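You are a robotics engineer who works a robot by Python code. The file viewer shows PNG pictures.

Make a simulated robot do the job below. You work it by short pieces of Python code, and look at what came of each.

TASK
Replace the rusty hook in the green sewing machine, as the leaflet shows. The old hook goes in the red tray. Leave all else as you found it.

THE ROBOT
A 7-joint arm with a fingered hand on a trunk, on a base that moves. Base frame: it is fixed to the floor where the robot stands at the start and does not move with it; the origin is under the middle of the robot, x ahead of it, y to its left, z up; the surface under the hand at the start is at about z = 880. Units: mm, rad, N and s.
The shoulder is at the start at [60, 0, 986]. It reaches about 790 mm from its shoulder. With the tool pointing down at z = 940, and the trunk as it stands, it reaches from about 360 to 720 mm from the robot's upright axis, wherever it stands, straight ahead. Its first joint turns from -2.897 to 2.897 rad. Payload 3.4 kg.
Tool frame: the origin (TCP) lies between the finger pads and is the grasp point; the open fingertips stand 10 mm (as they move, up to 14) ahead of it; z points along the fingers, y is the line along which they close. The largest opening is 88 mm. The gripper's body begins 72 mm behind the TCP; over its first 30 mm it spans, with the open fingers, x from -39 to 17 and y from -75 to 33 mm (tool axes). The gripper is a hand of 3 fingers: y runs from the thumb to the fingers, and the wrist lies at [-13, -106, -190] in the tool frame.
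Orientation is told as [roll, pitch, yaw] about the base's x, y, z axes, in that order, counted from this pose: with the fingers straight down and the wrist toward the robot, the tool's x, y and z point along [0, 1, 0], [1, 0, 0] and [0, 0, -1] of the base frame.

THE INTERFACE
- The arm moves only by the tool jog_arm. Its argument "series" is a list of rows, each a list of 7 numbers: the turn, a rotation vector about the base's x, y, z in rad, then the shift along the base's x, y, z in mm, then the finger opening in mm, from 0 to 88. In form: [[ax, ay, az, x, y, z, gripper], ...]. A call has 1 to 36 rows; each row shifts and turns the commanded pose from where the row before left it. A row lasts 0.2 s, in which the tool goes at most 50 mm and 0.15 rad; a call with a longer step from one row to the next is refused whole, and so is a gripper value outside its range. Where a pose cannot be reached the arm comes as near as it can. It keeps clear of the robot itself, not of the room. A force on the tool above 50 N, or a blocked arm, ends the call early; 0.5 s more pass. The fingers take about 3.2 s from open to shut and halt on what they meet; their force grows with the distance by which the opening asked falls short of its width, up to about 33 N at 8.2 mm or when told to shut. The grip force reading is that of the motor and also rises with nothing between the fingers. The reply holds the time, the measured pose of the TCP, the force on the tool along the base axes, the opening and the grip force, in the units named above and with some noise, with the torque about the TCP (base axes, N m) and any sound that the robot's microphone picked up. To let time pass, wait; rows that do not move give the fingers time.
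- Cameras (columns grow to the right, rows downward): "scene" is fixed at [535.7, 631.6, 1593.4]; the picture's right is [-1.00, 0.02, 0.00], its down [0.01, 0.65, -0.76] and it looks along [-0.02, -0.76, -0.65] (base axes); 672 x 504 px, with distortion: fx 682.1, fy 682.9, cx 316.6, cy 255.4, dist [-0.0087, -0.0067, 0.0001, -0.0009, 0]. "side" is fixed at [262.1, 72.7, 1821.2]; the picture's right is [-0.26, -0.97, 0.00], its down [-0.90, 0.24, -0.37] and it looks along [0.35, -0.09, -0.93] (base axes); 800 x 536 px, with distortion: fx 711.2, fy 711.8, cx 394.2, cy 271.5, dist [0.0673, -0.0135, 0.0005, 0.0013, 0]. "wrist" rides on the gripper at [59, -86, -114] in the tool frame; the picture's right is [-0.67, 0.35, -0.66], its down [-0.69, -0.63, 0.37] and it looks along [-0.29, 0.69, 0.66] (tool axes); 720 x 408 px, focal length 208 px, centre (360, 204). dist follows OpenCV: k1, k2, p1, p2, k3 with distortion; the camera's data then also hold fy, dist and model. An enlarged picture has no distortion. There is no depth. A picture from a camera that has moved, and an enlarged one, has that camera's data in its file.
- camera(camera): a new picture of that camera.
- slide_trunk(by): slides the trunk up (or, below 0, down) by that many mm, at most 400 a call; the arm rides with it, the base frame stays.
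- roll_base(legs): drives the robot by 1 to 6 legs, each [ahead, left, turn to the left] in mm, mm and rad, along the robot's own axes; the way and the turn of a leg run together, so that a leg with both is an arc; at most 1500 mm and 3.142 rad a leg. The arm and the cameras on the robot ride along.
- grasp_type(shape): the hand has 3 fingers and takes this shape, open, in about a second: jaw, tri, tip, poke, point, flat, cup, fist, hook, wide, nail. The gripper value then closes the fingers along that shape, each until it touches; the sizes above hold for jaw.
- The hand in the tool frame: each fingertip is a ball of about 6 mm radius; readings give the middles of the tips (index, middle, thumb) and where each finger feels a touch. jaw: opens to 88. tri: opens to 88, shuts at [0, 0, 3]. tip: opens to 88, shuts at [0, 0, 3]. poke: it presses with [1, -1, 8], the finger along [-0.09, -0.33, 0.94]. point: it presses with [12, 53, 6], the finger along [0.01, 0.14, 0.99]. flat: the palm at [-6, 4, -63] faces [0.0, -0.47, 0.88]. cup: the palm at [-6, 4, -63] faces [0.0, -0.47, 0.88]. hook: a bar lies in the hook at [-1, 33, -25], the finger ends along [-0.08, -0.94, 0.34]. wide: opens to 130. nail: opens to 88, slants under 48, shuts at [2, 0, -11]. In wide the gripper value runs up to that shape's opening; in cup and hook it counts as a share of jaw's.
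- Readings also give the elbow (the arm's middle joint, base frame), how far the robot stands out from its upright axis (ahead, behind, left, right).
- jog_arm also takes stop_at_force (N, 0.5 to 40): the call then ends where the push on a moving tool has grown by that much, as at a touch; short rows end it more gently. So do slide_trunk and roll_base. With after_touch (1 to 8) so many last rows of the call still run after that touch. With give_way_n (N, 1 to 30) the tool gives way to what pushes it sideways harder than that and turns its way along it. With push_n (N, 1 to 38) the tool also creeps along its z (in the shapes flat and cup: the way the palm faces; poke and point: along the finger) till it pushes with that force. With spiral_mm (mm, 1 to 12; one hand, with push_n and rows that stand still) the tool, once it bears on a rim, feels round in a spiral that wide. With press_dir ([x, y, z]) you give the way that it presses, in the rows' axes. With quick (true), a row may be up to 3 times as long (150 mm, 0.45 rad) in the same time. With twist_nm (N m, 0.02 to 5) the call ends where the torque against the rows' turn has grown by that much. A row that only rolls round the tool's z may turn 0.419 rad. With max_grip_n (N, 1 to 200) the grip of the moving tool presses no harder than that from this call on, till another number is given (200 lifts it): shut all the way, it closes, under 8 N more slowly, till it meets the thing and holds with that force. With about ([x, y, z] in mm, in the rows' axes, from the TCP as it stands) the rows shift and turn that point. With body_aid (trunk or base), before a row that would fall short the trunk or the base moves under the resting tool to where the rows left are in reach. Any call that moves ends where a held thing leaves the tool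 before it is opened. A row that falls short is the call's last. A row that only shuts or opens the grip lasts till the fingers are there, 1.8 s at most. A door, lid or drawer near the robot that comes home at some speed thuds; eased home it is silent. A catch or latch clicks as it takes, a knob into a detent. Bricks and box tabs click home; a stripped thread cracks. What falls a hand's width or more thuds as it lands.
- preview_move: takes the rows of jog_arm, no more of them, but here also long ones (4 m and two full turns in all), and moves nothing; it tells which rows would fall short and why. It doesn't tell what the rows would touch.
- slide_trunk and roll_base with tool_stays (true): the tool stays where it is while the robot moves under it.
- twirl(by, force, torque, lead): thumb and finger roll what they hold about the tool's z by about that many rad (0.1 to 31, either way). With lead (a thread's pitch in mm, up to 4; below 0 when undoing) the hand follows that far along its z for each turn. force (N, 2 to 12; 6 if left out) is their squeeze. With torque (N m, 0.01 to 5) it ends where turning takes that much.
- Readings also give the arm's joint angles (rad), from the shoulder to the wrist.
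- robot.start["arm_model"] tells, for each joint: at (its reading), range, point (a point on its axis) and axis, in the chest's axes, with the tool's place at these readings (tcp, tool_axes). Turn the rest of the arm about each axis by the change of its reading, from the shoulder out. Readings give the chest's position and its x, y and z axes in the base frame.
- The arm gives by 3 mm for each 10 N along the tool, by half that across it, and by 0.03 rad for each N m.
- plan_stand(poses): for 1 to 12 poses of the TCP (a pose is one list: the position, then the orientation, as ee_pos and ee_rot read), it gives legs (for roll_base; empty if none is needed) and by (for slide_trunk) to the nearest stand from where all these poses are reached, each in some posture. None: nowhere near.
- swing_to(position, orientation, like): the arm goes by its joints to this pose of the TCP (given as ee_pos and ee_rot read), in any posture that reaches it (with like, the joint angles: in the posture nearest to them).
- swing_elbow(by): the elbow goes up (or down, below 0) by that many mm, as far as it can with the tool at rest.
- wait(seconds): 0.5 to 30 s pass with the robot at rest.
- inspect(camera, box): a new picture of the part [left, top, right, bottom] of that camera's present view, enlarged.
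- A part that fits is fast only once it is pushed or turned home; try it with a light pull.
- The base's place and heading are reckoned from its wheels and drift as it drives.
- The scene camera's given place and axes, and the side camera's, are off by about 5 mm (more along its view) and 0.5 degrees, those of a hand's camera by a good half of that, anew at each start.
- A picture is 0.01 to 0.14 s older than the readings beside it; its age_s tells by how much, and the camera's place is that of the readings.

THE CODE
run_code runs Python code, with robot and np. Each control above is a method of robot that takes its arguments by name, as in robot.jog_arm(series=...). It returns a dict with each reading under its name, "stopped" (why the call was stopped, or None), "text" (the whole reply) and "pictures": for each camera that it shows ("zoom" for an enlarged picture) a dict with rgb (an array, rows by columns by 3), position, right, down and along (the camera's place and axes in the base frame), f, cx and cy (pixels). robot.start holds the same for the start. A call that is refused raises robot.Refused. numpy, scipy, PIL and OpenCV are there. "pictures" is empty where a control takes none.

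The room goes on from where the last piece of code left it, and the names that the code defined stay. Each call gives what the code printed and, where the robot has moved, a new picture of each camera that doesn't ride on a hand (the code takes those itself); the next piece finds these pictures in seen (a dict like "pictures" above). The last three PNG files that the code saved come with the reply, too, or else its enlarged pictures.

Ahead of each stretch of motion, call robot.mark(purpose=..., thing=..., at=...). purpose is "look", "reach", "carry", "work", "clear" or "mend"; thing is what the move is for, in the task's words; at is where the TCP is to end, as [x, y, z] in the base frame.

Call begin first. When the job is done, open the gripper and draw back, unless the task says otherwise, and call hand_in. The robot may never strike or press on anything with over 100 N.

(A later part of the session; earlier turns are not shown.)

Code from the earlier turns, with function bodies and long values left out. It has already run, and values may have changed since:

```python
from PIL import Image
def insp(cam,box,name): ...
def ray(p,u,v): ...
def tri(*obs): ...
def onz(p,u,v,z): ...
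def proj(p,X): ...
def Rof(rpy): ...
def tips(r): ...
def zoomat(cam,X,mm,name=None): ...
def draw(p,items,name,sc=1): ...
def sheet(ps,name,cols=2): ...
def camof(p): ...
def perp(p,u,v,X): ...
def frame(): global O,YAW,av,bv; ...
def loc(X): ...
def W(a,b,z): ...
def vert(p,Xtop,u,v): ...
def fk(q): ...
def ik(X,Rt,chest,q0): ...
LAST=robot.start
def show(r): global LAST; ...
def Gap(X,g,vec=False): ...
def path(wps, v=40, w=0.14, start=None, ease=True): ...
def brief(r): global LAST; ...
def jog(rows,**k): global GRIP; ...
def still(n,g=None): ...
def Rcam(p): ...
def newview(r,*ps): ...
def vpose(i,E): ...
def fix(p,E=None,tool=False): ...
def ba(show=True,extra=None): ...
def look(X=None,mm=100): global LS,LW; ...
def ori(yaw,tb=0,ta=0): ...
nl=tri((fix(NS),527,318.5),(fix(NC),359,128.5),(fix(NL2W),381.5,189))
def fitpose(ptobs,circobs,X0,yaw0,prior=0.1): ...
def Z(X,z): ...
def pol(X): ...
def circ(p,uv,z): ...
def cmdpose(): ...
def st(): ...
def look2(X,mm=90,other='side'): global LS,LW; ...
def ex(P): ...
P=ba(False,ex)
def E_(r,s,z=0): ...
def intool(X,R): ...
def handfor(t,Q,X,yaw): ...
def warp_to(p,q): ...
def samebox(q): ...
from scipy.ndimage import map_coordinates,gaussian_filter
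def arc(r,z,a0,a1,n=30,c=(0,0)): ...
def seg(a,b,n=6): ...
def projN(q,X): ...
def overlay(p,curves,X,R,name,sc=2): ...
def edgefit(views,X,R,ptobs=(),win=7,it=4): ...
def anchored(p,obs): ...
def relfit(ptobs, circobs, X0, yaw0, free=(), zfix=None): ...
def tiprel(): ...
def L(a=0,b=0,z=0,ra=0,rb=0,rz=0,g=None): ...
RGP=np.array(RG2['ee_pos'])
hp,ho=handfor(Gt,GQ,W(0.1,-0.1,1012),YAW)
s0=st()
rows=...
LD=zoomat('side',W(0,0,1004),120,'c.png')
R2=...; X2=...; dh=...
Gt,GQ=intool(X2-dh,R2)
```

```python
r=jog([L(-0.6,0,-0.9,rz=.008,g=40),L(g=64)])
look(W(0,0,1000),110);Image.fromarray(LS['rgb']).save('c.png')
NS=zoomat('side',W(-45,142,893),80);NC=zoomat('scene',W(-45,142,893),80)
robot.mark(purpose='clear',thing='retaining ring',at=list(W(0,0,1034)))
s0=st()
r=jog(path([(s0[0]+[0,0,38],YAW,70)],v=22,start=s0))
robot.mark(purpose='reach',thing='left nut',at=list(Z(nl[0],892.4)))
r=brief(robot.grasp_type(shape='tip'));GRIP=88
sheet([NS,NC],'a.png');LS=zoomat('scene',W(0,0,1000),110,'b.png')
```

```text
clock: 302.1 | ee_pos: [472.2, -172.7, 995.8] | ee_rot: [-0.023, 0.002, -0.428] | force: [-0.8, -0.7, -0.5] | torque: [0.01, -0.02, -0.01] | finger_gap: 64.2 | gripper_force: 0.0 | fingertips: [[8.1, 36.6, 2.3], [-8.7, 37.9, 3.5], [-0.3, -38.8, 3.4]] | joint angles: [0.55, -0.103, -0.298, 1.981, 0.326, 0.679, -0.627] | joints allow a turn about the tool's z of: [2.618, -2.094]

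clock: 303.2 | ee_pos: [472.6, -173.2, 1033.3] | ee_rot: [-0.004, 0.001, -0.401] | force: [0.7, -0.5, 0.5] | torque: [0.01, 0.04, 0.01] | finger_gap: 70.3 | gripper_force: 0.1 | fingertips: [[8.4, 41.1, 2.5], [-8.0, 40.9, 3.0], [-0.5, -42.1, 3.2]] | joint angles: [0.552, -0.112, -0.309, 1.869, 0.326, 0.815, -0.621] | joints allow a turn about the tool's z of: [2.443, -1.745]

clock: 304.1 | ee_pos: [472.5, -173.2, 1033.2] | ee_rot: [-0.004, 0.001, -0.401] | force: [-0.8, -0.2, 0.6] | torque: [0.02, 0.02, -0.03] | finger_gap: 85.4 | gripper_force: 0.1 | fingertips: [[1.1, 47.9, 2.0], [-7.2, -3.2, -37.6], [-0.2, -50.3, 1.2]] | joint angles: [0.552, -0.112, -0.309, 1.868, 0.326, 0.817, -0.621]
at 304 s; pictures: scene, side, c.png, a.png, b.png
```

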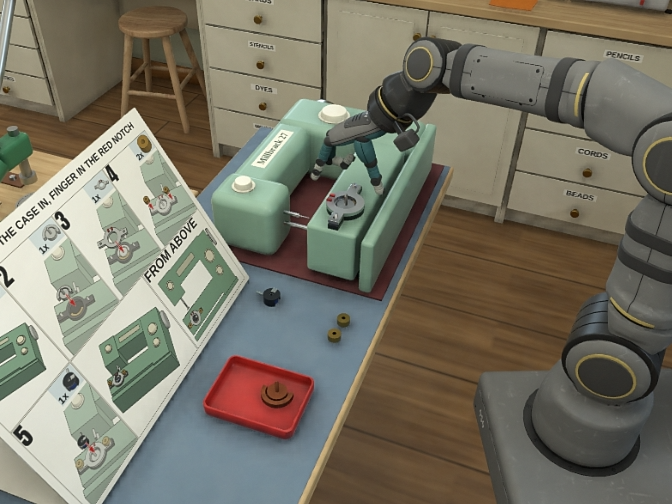

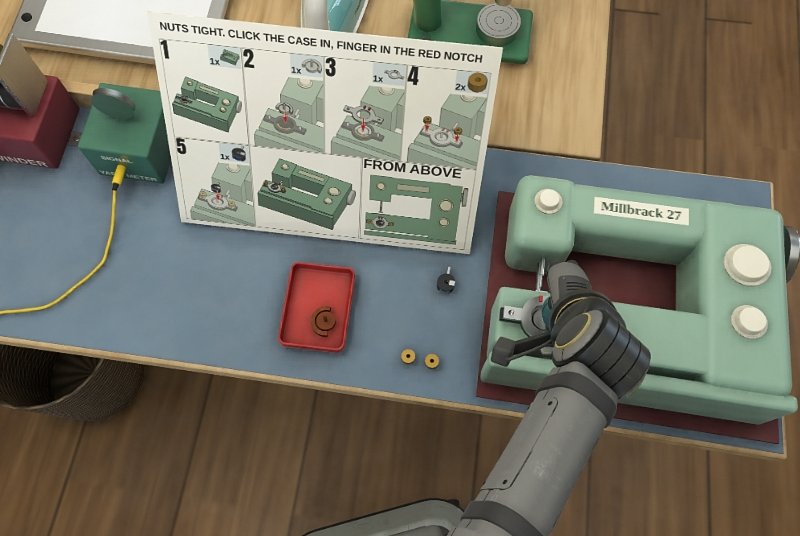

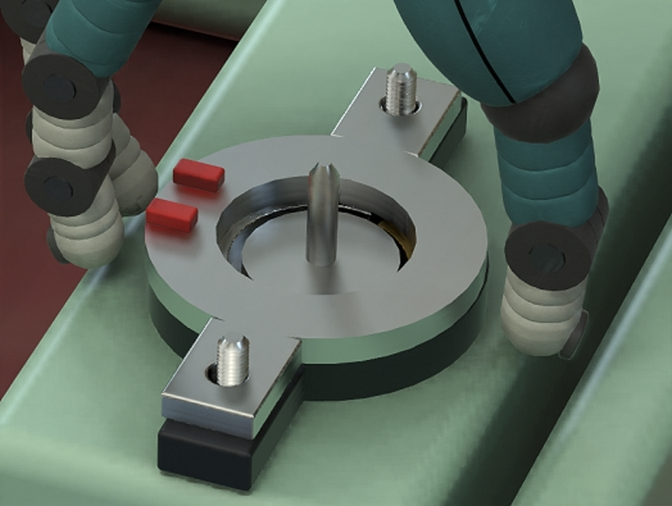

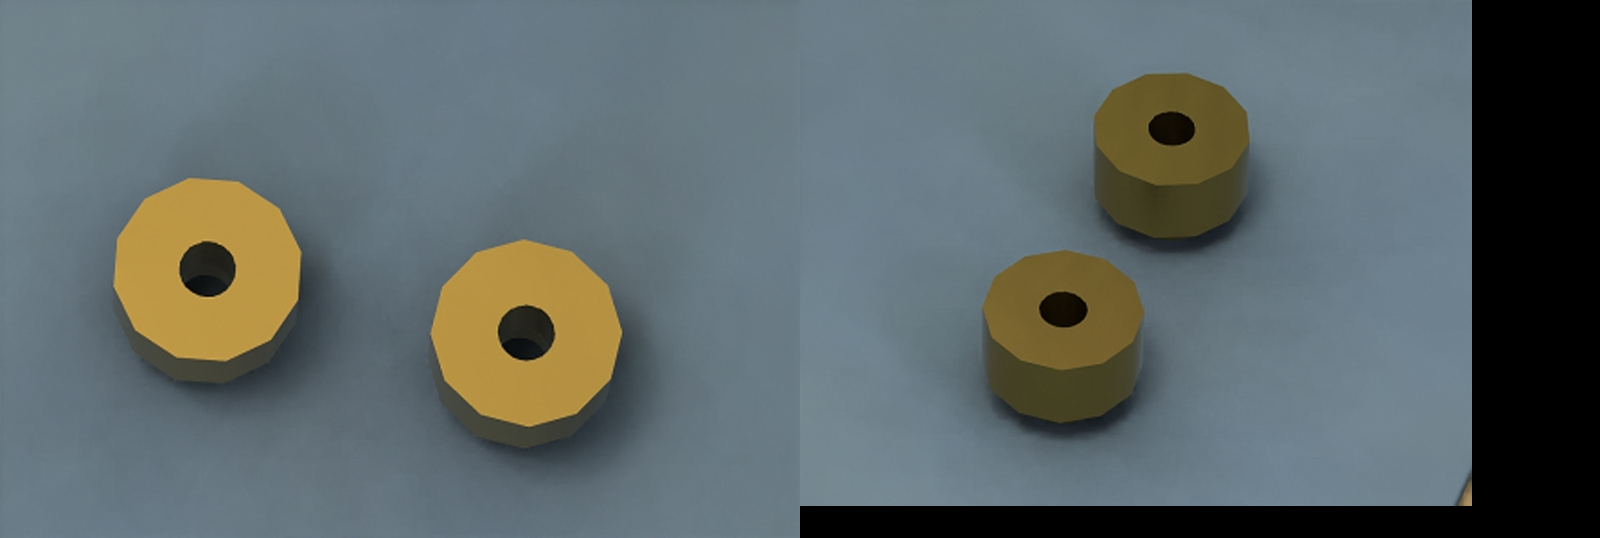

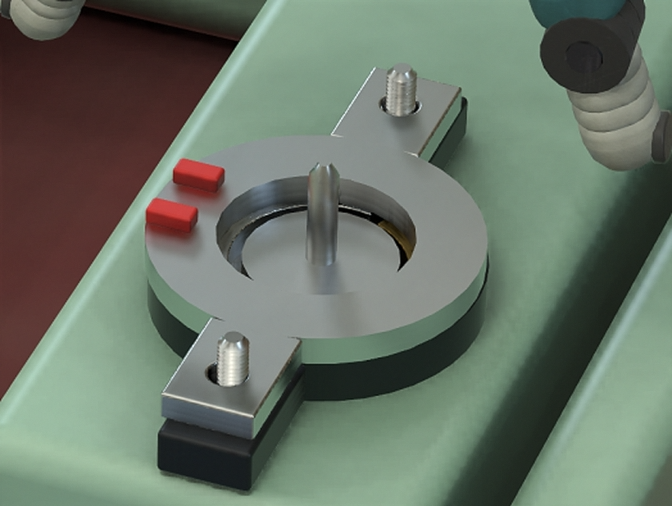

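```python
nl=tri((fix(NS),526,332.5),(fix(NC),371.5,128.5));nr=tri((fix(NS),207.5,269),(fix(NC),263,309.5));print(nl,nr)
YA=-0.50;tgt=Z(nl[0],892.6)-Rof([0,0,YA])@[0.3,-0.5,0]
rows=path([(W(-28,100,1030),YA,60),(W(-44,125,985),YA,44),(Z(tgt,912),YA,29)],v=35,start=st())
pv=robot.preview_move(series=rows+[[0,0,0,0,0,-21,29]])['text'];print(len(rows),pv);assert pv.startswith('every')
r=jog(rows)
r=jog(path([(tgt,YA,29)],v=9,start=st())+still(2,29),stop_at_force=3)
look(nl[0],70)
```

```text
(array([479.36, -39.37, 893.38]), [0.01, 0.01]) (array([493.6 , -10.32, 893.28]), [0.04, 0.04])
10 every row is in reach
fingertips at the last pose, as now bent (base frame): [[522.0, -62.0, 889.0], [473.0, -45.0, 929.0], [436.0, -16.0, 890.0]]
clock: 306.8 | ee_pos: [480.3, -37.4, 914.2] | ee_rot: [0.003, -0.003, -0.498] | force: [-0.4, 0.2, -0.5] | torque: [0.03, 0.04, 0.02] | finger_gap: 30.1 | gripper_force: 0.0 | fingertips: [[-0.5, 18.6, 3.1], [-6.7, -3.2, -40.5], [-0.6, -22.3, 2.4]] | joint angles: [0.588, -0.297, 0.124, 2.449, 0.038, 0.342, 0.014] | joints allow a turn about the tool's z of: [3.491, -3.84]

clock: 308.2 | ee_pos: [479.2, -40.1, 893.3] | ee_rot: [0.003, -0.001, -0.5] | force: [-0.6, 0.1, -0.1] | mean force: [-0.35, -0.31, -0.16] | torque: [-0.02, -0.02, 0.0] | finger_gap: 31.0 | gripper_force: 0.2 | fingertips: [[-0.2, 20.9, 2.4], [-7.3, -2.9, -39.4], [-0.3, -21.0, 2.3]] | joint angles: [0.595, -0.246, 0.131, 2.478, 0.028, 0.26, 0.021] | joints allow a turn about the tool's z of: [0.0, 0.0]
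at 308 s; pictures: scene, side, a.png, b.png
```

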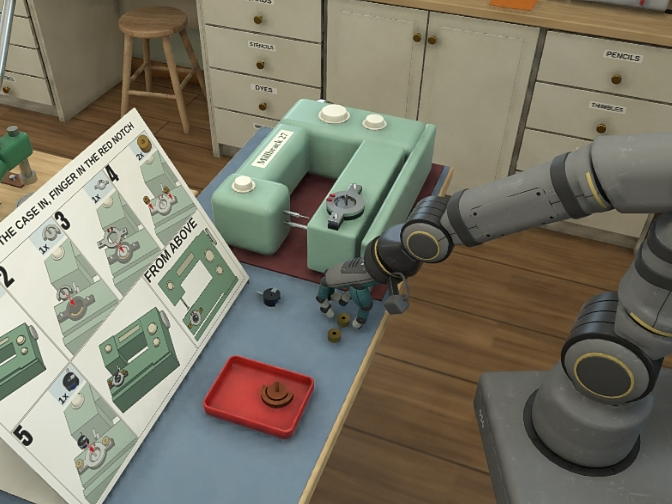

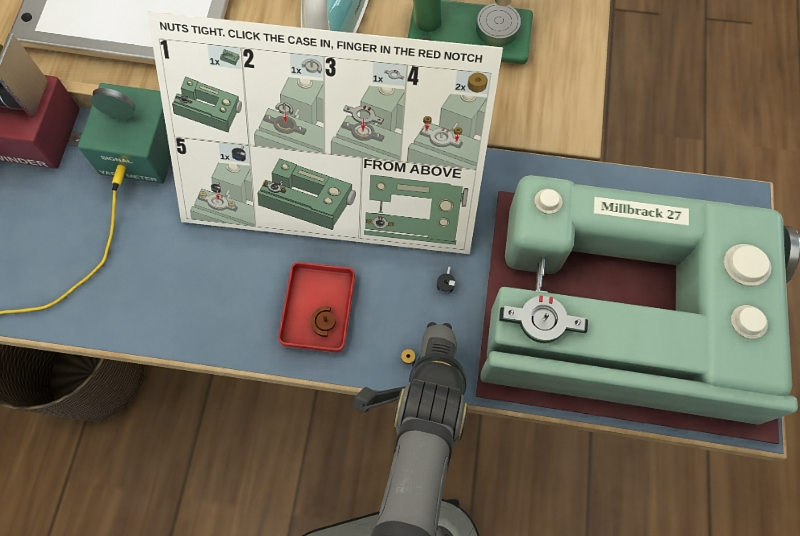

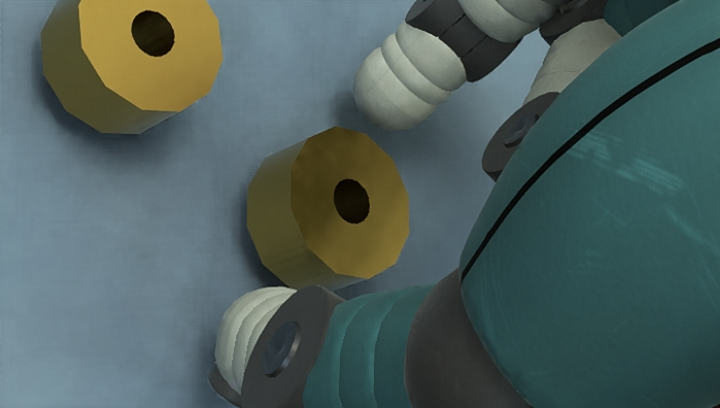

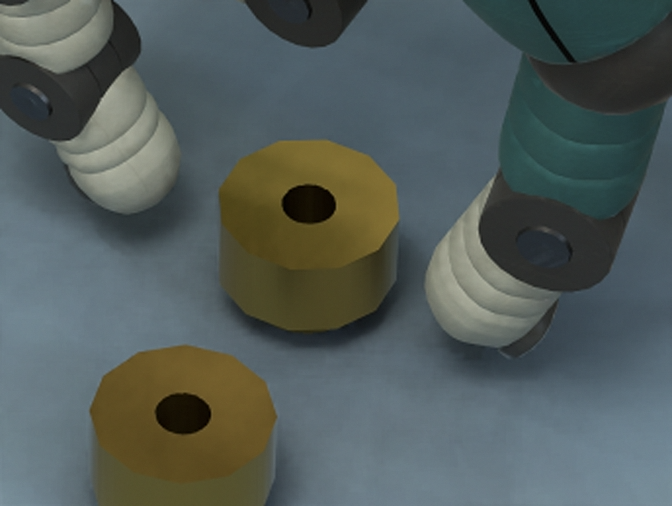

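```python
def handshift(obs):
    # true minus read place of the hand, from known points seen by the wrist camera (and tips seen by a fixed camera)
    A=np.eye(3)*(0.25/1.0)**2;b=np.zeros(3);T=tips(LAST)
    for p,u,v,X in obs:
        o,d=ray(fix(p),u,v);M=np.eye(3)-np.outer(d,d)
        if np.isscalar(X): A+=M*.12;b+=M@(o-T[X])*.12
        else: A+=M;b+=M@(X-o)
    return np.linalg.solve(A,b)
dh=handshift([(LW,352,201,nl[0]),(LW,153.5,33,nr[0]),(LS,127,160,0),(LS,487,284,2)])
Rt=Rof(LAST['ee_rot']);t=Rt.T@(nl[0]-dh-LAST['ee_pos']);print(dh,t)
d=Rt@(t-[0.2,-0.4,-1.0]);print(d);assert np.linalg.norm(d)<3
r=jog([[0,0,0,*d,25]]+still(2,5),max_grip_n=8)
look(nl[0],70)
```

```text
[ 0.34  0.6  -0.61] [ 0.03 -0.21 -0.69]
[ 0.08 -0.24 -0.31]
clock: 310.1 | ee_pos: [481.2, -38.9, 891.0] | ee_rot: [0.003, -0.003, -0.5] | force: [-0.1, -1.1, -0.1] | mean force: [-0.02, 0.18, 0.26] | torque: [-0.01, -0.01, -0.01] | finger_gap: 14.8 | gripper_force: 7.6 | fingertips: [[-0.7, 13.4, 2.3], [-7.1, -2.6, -44.6], [0.4, -13.5, 2.1]] | touch: [[0.1, 9.6, 3.5], -, [0.3, -9.2, 1.7]] | joint angles: [0.595, -0.239, 0.133, 2.478, 0.026, 0.255, 0.023] | joints allow a turn about the tool's z of: [0.0, 0.0]
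at 310 s; pictures: scene, side, a.png, b.png
```

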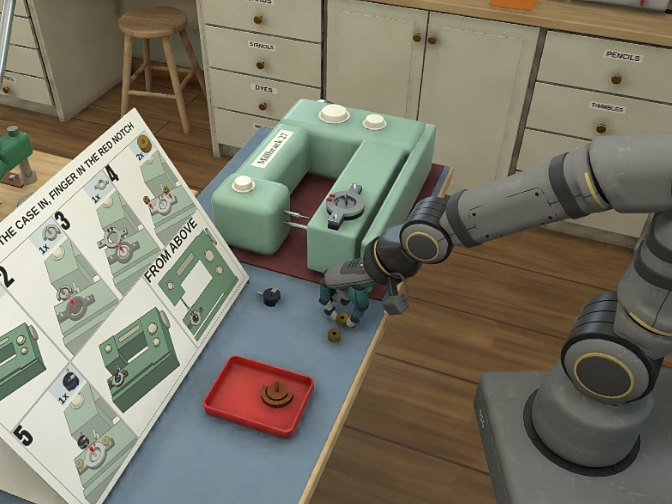

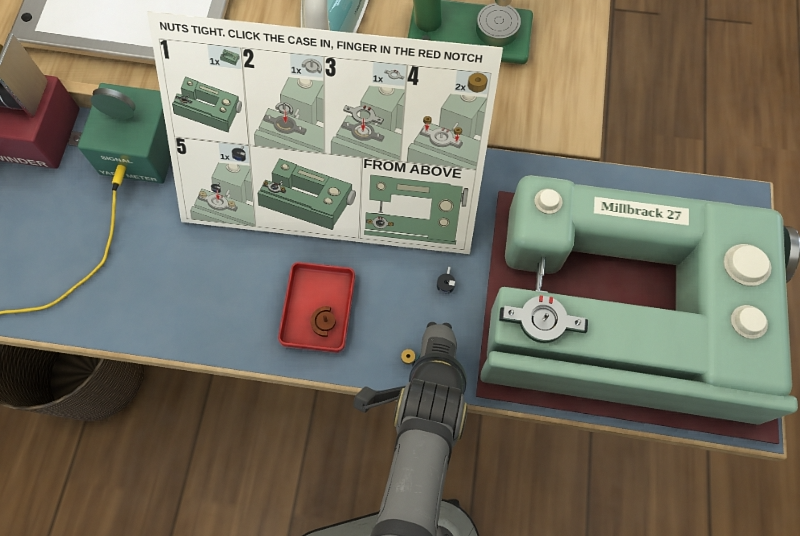

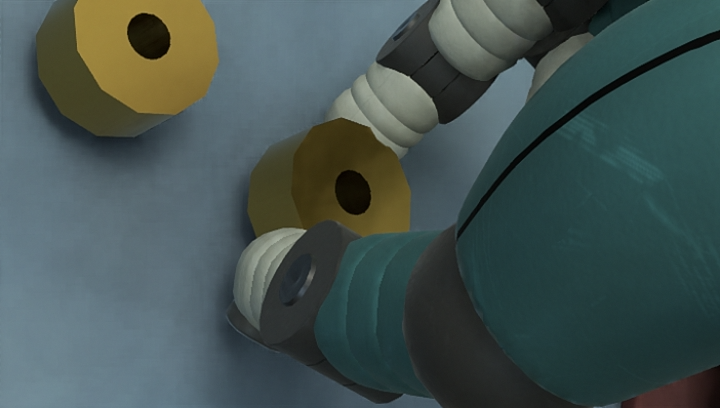

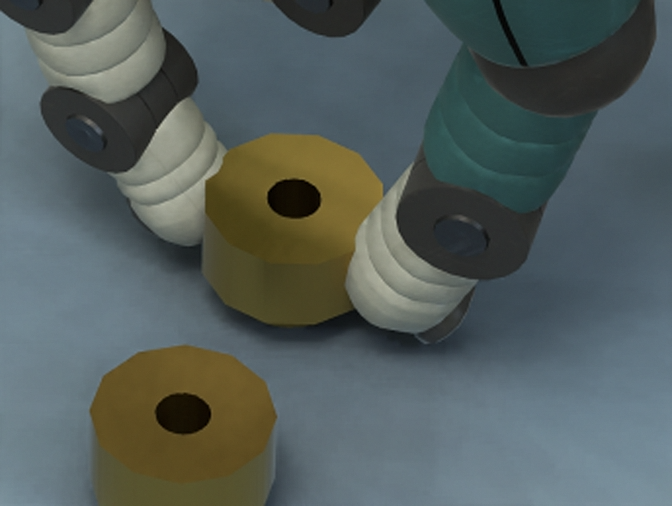

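```python
YB=0.6
robot.mark(purpose='carry',thing='left nut',at=list(W(0,40,1011.5)))
s0=st();hp=Z(P['sL'],1019.5)
rows=path([(s0[0]+[0,0,50],YA,5),(W(-40,118,1000),YA+.35,5),(W(-22,85,1034),YA+.75,5),(Z(hp,1033),YB,5)],v=34,start=s0)+path([(hp,YB,5)],v=7,start=(Z(hp,1033),[0,0,YB]))
pv=robot.preview_move(series=rows)['text'];print(len(rows),pv);assert pv.startswith('every')
r=jog(rows+still(2,5))
look(W(0,40,1010),60);LD=zoomat('side',W(0,40,1012),60,'c.png')
```

```text
14 every row is in reach
fingertips at the last pose, as now bent (base frame): [[499.0, -130.0, 1016.0], [490.0, -145.0, 1064.0], [477.0, -145.0, 1018.0]]
clock: 313.4 | ee_pos: [488.8, -136.9, 1019.3] | ee_rot: [-0.001, 0.006, 0.598] | force: [-0.4, 0.2, -0.7] | mean force: [0.12, -0.14, -0.92] | torque: [0.01, 0.02, 0.01] | finger_gap: 14.8 | gripper_force: 8.0 | fingertips: [[-0.7, 13.4, 2.3], [-6.2, -1.6, -49.0], [0.4, -13.5, 2.1]] | touch: [[-0.3, 8.9, 2.7], -, [-0.4, -7.8, 1.7]] | joint angles: [0.36, 0.218, -0.637, 1.585, 0.778, 1.44, -1.712] | joints allow a turn about the tool's z of: [3.491, -0.873]
at 313 s; pictures: scene, side, a.png, b.png, c.png
```

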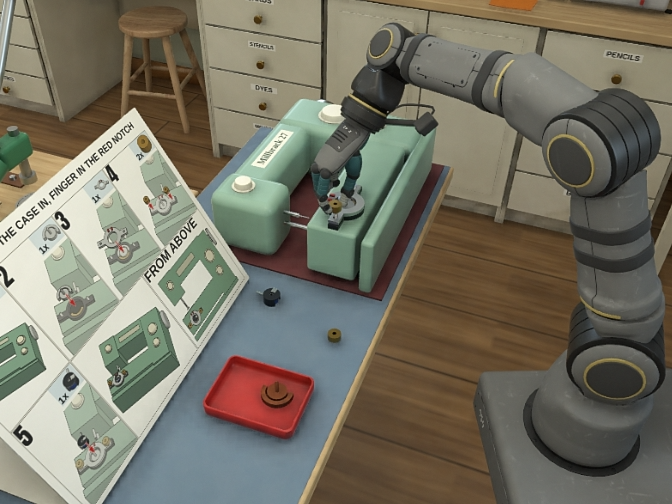

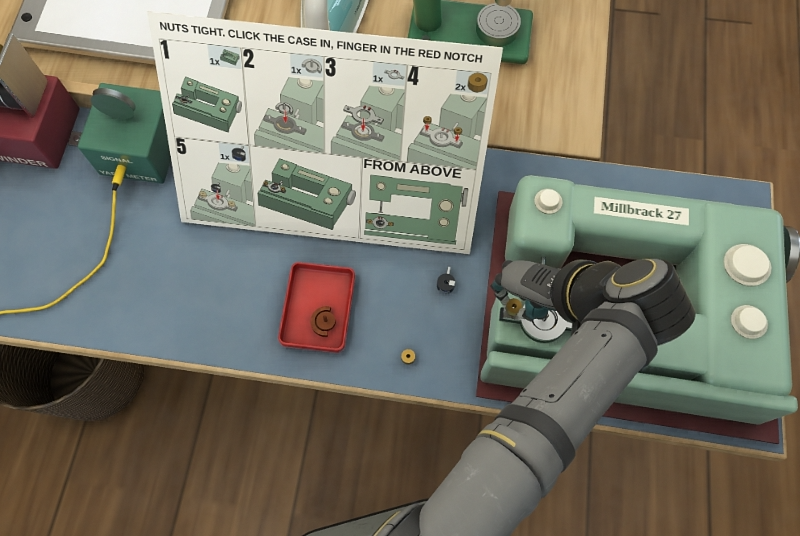

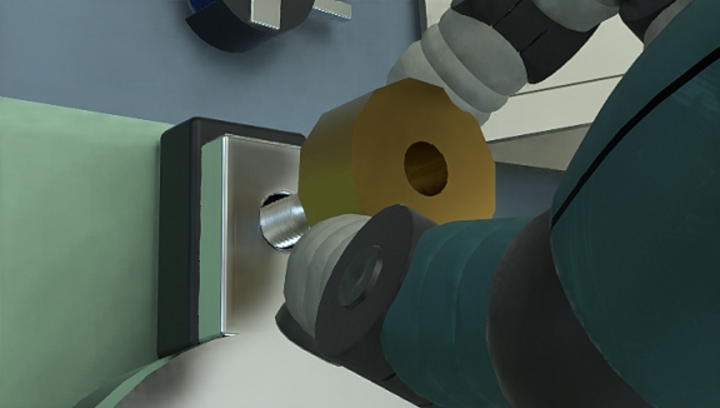

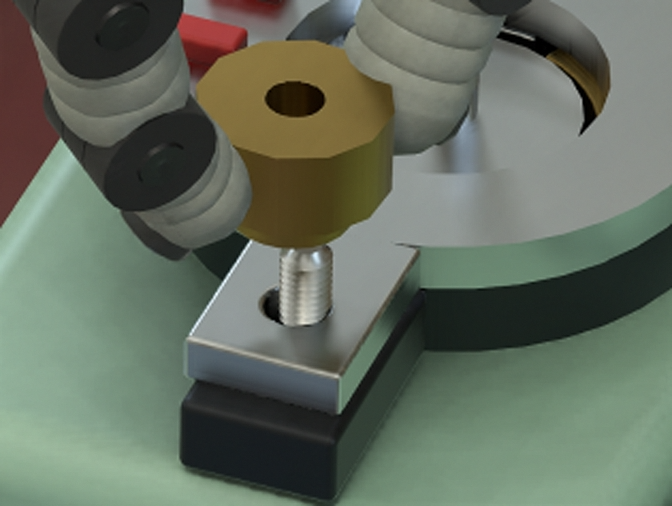

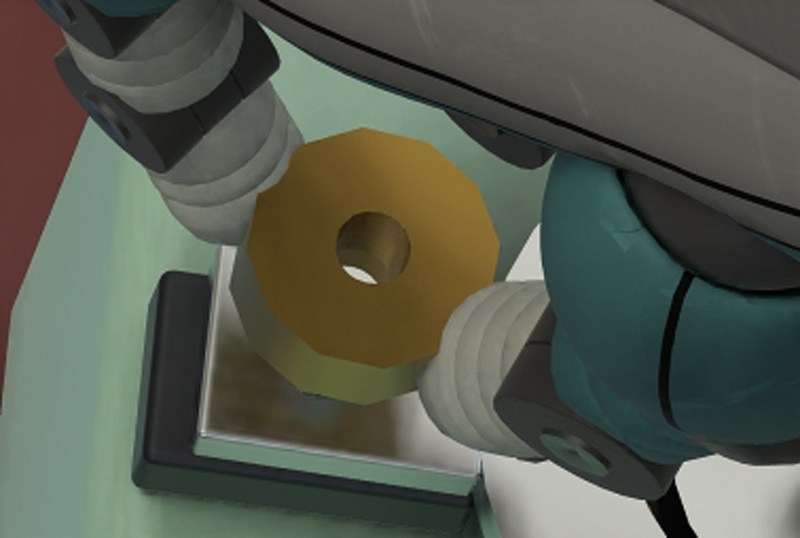

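```python
Xn,e=tri((fix(LS),295,99),(fix(LD),373.5,247.5));print(Xn,e,loc(Xn),loc(P['sL']),loc(P['nutL']))
print(proj(fix(LD),Xn-[0,0,13]),proj(fix(LD),Xn-[0,0,9])-proj(fix(LD),Xn),proj(fix(LS),Xn-[0,0,9])-proj(fix(LS),Xn),proj(fix(LW),Xn))
print(loc(onz(fix(LD),346,302,Xn[2]-13)),cmdpose(),LAST['ee_pos'])
```

```text
[ 489.35 -137.35 1021.58] [0.02, 0.02] [   1.24   40.47 1021.58] [   0.23   40.05 1004.09] [   0.     40.09 1010.66]
[346.89 302.3 ] [-18.51  38.27] [-1.74 76.63] [426.39 175.24]
[   1.26   40.54 1008.58] [ 488.18 -137.62 1019.26] [488.8, -136.9, 1019.3]
at 313 s; pictures: scene, side
```

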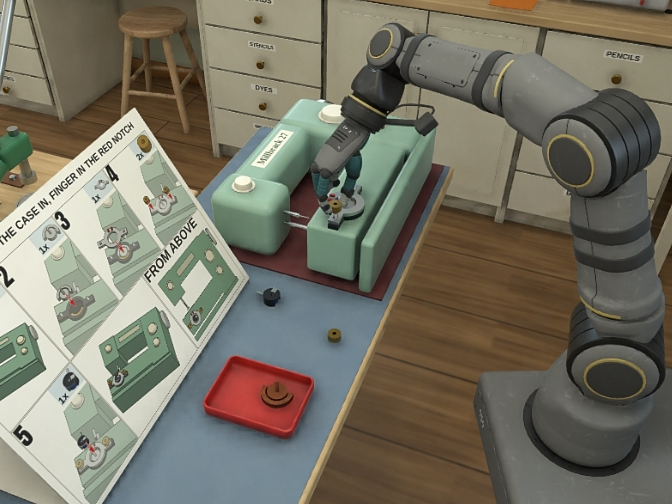

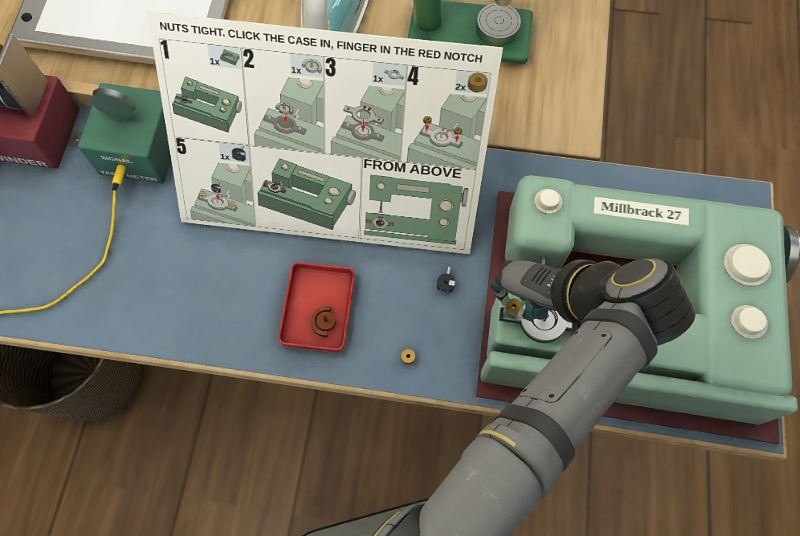

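```python
r=jog([L(-0.9,-0.4,-1.2)]+[L(0,0,-1.2)]*8,stop_at_force=3)
look(W(0,40,1010),60);LD=zoomat('side',W(0,40,1012),60,'c.png')
```

```text
clock: 315.7 | ee_pos: [487.0, -137.4, 1009.0] | ee_rot: [-0.001, 0.004, 0.598] | force: [0.1, 1.5, 1.6] | torque: [0.0, 0.01, -0.01] | finger_gap: 14.8 | gripper_force: 8.1 | fingertips: [[-0.7, 13.4, 2.3], [-6.2, -1.6, -49.0], [0.4, -13.5, 2.1]] | touch: [[0.6, 9.0, 2.5], -, [0.0, -8.2, 1.5]] | joint angles: [0.363, 0.222, -0.634, 1.611, 0.784, 1.419, -1.735] | joints allow a turn about the tool's z of: [3.665, -1.047]
at 316 s; pictures: scene, side, a.png, b.png, c.png
```

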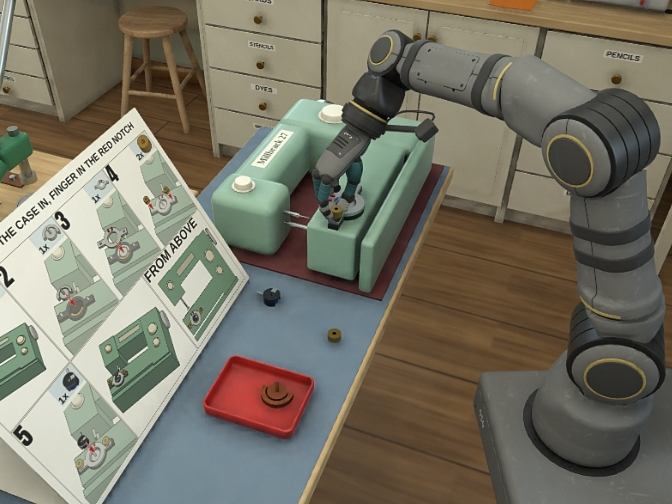

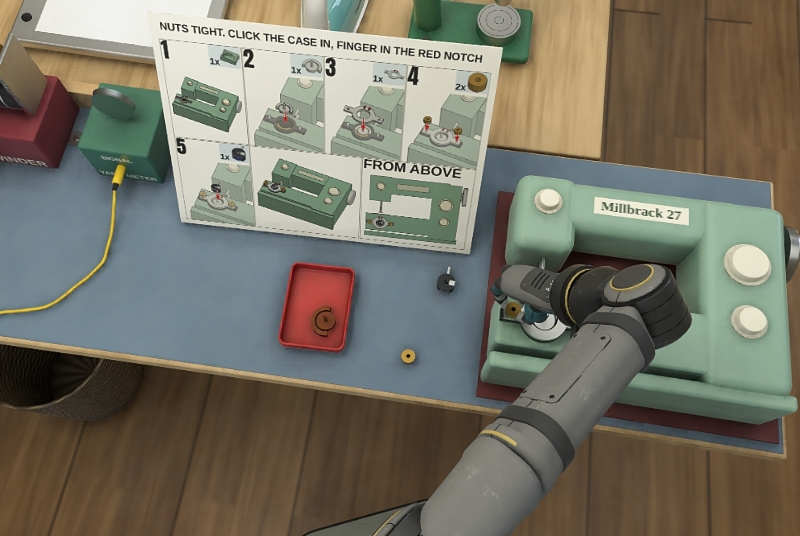

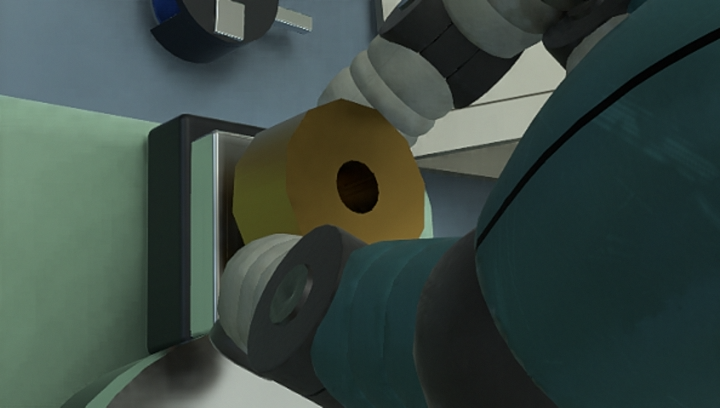

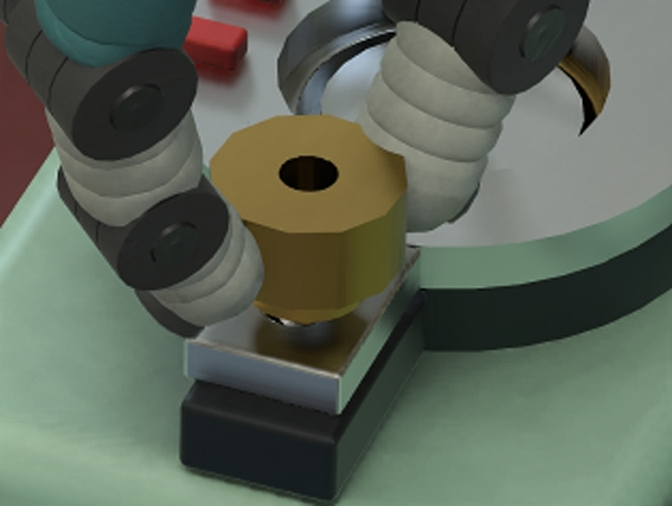

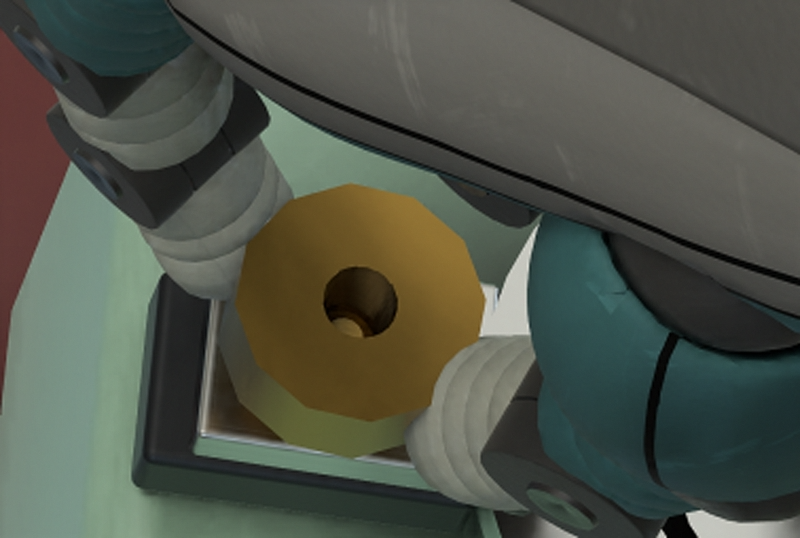

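```python
Xn,e=tri((fix(LS),308.5,173.5),(fix(LD),360.5,302));print(loc(Xn))
robot.mark(purpose='work',thing='left nut',at=list(W(0,40,1008)))
r=brief(robot.twirl(by=26,lead=0.8,force=8,torque=0.12))
look(W(0,40,1010),60);LD=zoomat('side',W(0,40,1012),60,'c.png')
```

```text
[  -0.1    39.98 1012.87]
clock: 376.0 | ee_pos: [484.3, -137.1, 1004.1] | ee_rot: [0.009, -0.008, -1.081] | force: [2.0, 1.0, 0.8] | mean force: [2.09, 1.07, 0.3] | torque: [-0.02, 0.0, 0.03] | finger_gap: 21.1 | gripper_force: 0.1 | fingertips: [[1.7, 16.1, 3.0], [-7.4, -2.0, -48.6], [-3.6, -11.7, 1.7]] | touch: [[-0.9, 15.4, 6.9], -, [-0.9, -5.2, 2.0]] | joint angles: [0.52, -0.176, -0.021, 2.035, -0.469, 0.757, 0.803] | fingers rolled: 18.117 | strokes: 26 | stopped: the twist at the wrist rose to the torque asked for
at 376 s; pictures: scene, side, a.png, b.png, c.png
```

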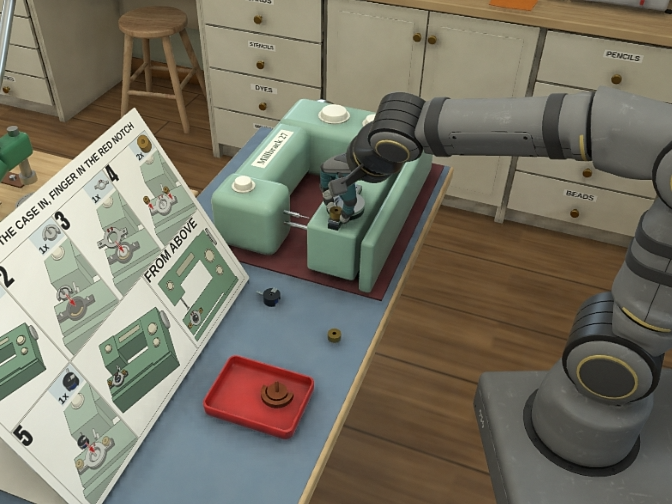

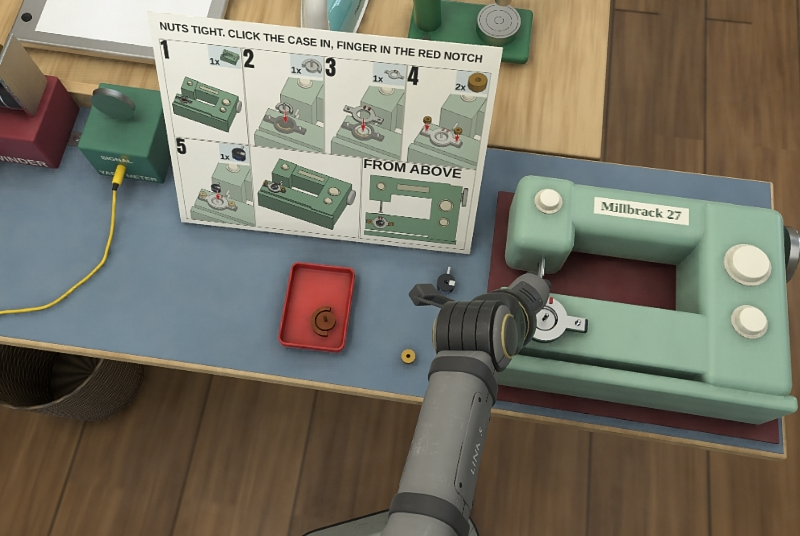

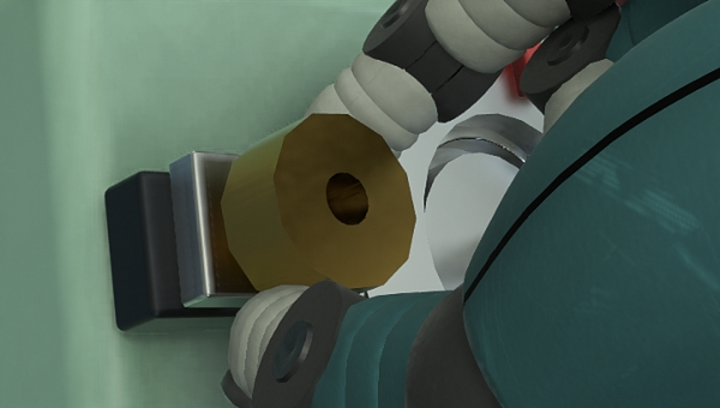

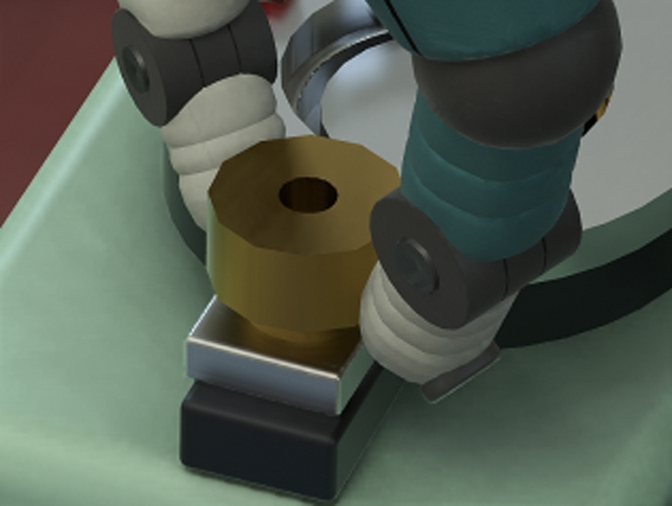

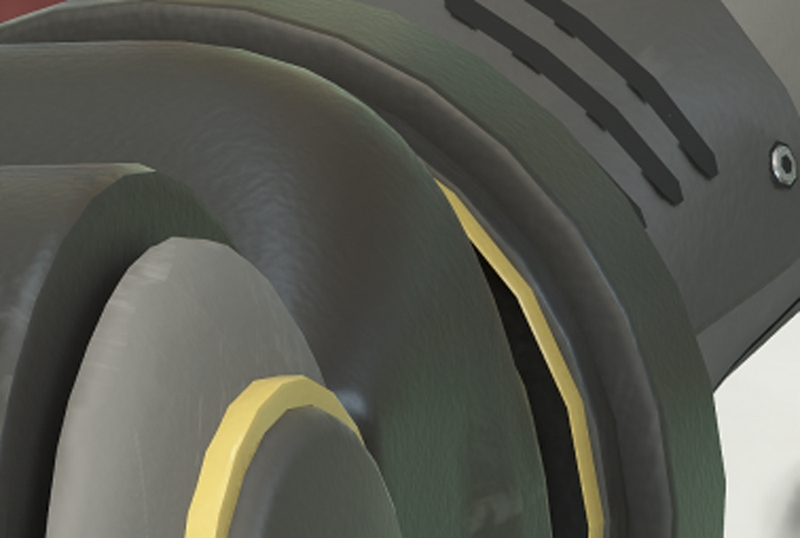

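```python
print('top',vert(fix(LS),P['nutL'],308,194.5))
def nutangle(p,C):
    g=gaussian_filter(p['rgb'].astype(float),(0.8,0.8,0));G=np.sqrt(sum(np.gradient(g[...,j])[0]**2+np.gradient(g[...,j])[1]**2 for j in range(3)));q=fix(p);best=[]
    from scipy.optimize import minimize
    def sc_(x):
        t=np.radians(x[0]+30*np.arange(13));V=C+np.c_[x[1]*np.cos(t),x[1]*np.sin(t),np.zeros(13)]
        uv=projN(q,np.concatenate([np.linspace(V[i],V[i+1],10,endpoint=False) for i in range(12)]))+x[2:4]
        return -np.sqrt(map_coordinates(G,[uv[:,1],uv[:,0]],order=1)).mean()
    for a in range(0,30,3):
        s=minimize(sc_,[a,9.5,0,0],method='Nelder-Mead',options={'initial_simplex':np.array([a,9.5,0,0])+np.vstack([np.zeros(4),np.diag([2,.08,1,1])])});best.append((s.fun,s.x))
    f,x=min(best,key=lambda b:b[0]);return round(x[0]%30,1),x[1:],round(f,2)
NT=Z(P['nutL'],vert(fix(LS),P['nutL'],308,194.5));a0=nutangle(LS,NT);print(a0)
YT=np.radians(a0[0]+15);YT-=np.round((YT+0.4)/np.radians(30))*np.radians(30);print(YT)
s0=st()
rows=still(1,29)+path([(Z(P['nutL'],1009.6),YT*.4+s0[1][2]*.6,29),(Z(P['nutL'],1009.4),YT,27)],v=4,w=.14,start=s0)
r=jog(rows+still(1,27))
look(W(0,40,1010),60)
```

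```text
top 1010.4478931687257
(np.float64(25.9), array([9.54, 0.75, 0.05]), np.float64(-4.41))
-0.33335788713091685
clock: 378.8 | ee_pos: [490.3, -138.3, 1009.4] | ee_rot: [-0.002, -0.003, -0.337] | force: [0.1, -0.8, -0.4] | torque: [0.02, 0.05, 0.02] | finger_gap: 27.5 | gripper_force: 0.0 | fingertips: [[0.6, 19.7, 2.8], [-7.2, -4.3, -39.5], [0.4, -20.6, 2.1]] | joint angles: [0.3, -0.155, -0.445, 1.976, 0.274, 0.726, -0.574] | joints allow a turn about the tool's z of: [2.618, -1.92]
at 379 s; pictures: scene, side, a.png, b.png
```

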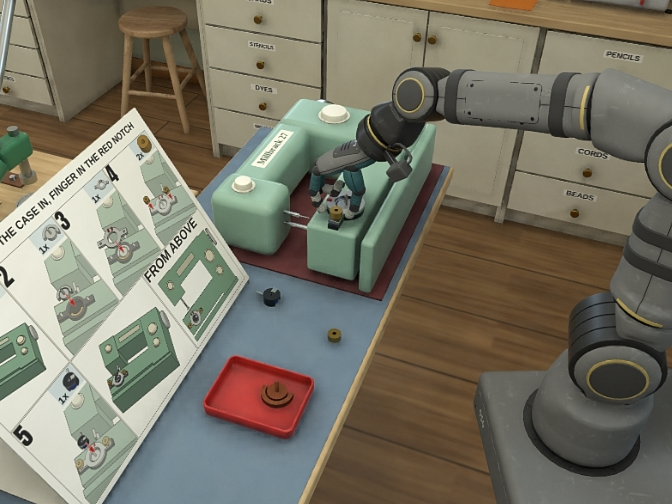

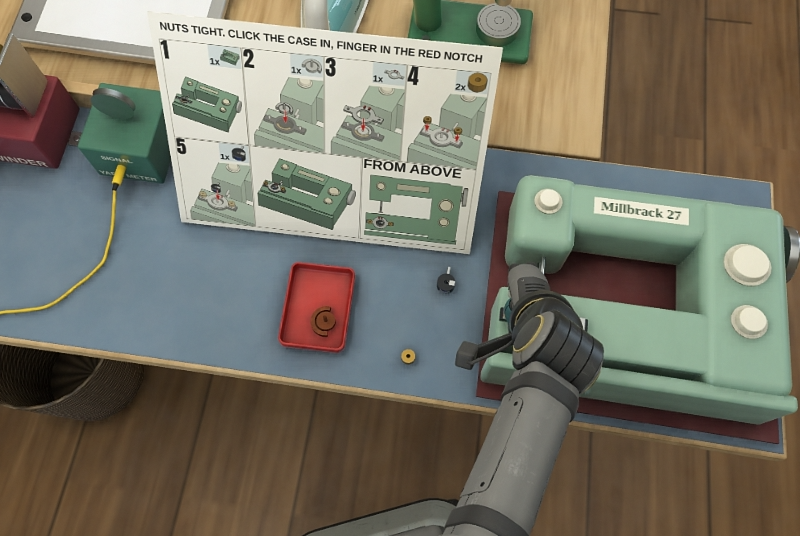

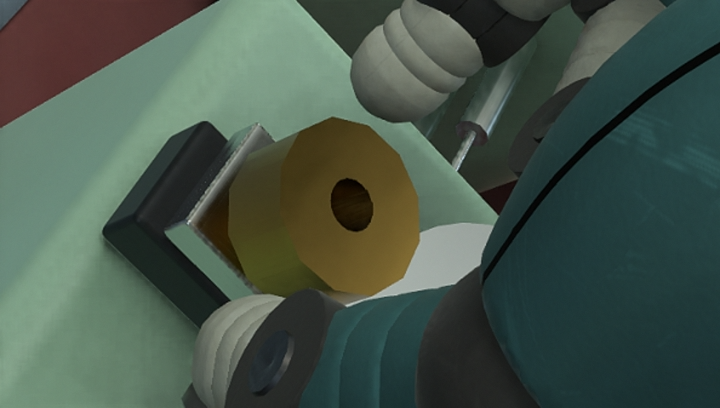

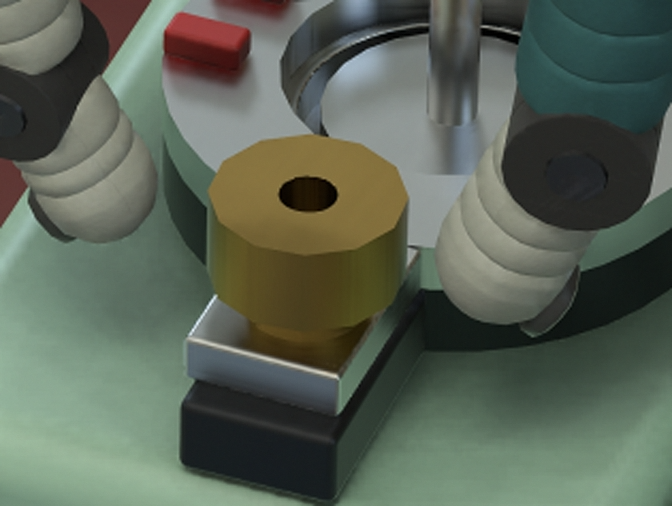

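```python
NT=Z(P['nutL'],vert(fix(LS),P['nutL'],308,193.7));print(NT,nutangle(LS,NT))
dh=handshift([(LW,352,205,NT),(LS,99,184,0),(LS,506,255,2)])
Rt=Rof(LAST['ee_rot']);t=Rt.T@(NT-dh-LAST['ee_pos']);print(dh,t,cmdpose())
d=Rt@(t-[0.1,-0.2,-1.3]);print(d);assert np.linalg.norm(d)<4
r=jog([[0,0,0,*(d*.85),24]]+still(2,5),max_grip_n=15)
r=jog([[0,0,-0.06,0,0,0,5]]*14,twist_nm=0.15)
look(W(0,40,1010),60);print(nutangle(LS,NT))
```

```text
[ 488.06 -137.21 1010.54] (np.float64(25.6), array([9.55, 1.  , 0.19]), np.float64(-4.75))
[-1.25  0.47  0.14] [ 0.25 -1.14 -1.01] [ 487.94 -137.66 1009.  ]
[-0.83  0.45 -0.3 ]
clock: 380.4 | ee_pos: [488.6, -136.9, 1008.6] | ee_rot: [-0.002, -0.003, -0.337] | force: [2.0, 3.1, -0.9] | mean force: [1.3, 2.17, -0.19] | torque: [0.01, 0.02, 0.05] | finger_gap: 14.2 | gripper_force: 15.0 | fingertips: [[-0.4, 11.5, 2.0], [-7.1, -3.4, -44.8], [-0.1, -12.8, 2.5]] | touch: [[-0.8, 8.9, 2.9], -, [-1.2, -9.4, 2.4]] | joint angles: [0.3, -0.159, -0.443, 1.981, 0.274, 0.724, -0.572] | joints allow a turn about the tool's z of: [2.618, -1.92]

clock: 384.0 | ee_pos: [494.6, -133.7, 1009.5] | ee_rot: [0.004, -0.003, -1.149] | force: [5.6, 3.6, 0.1] | torque: [-0.01, -0.01, 0.13] | finger_gap: 11.9 | gripper_force: 14.7 | fingertips: [[0.5, 8.7, 2.2], [-6.6, -2.0, -49.1], [-6.6, -12.6, 0.9]] | touch: [[-2.3, 7.1, 3.0], -, [-5.9, -8.6, 1.2]] | joint angles: [0.511, -0.138, 0.014, 1.979, -0.511, 0.827, 0.915] | joints allow a turn about the tool's z of: [1.745, -2.793] | stopped in row 14: the torque grew by the amount asked; the commanded pose is now the measured one

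(np.float64(15.2), array([9.54, 0.62, 0.96]), np.float64(-2.42))
at 384 s; pictures: scene, side, a.png, b.png
```

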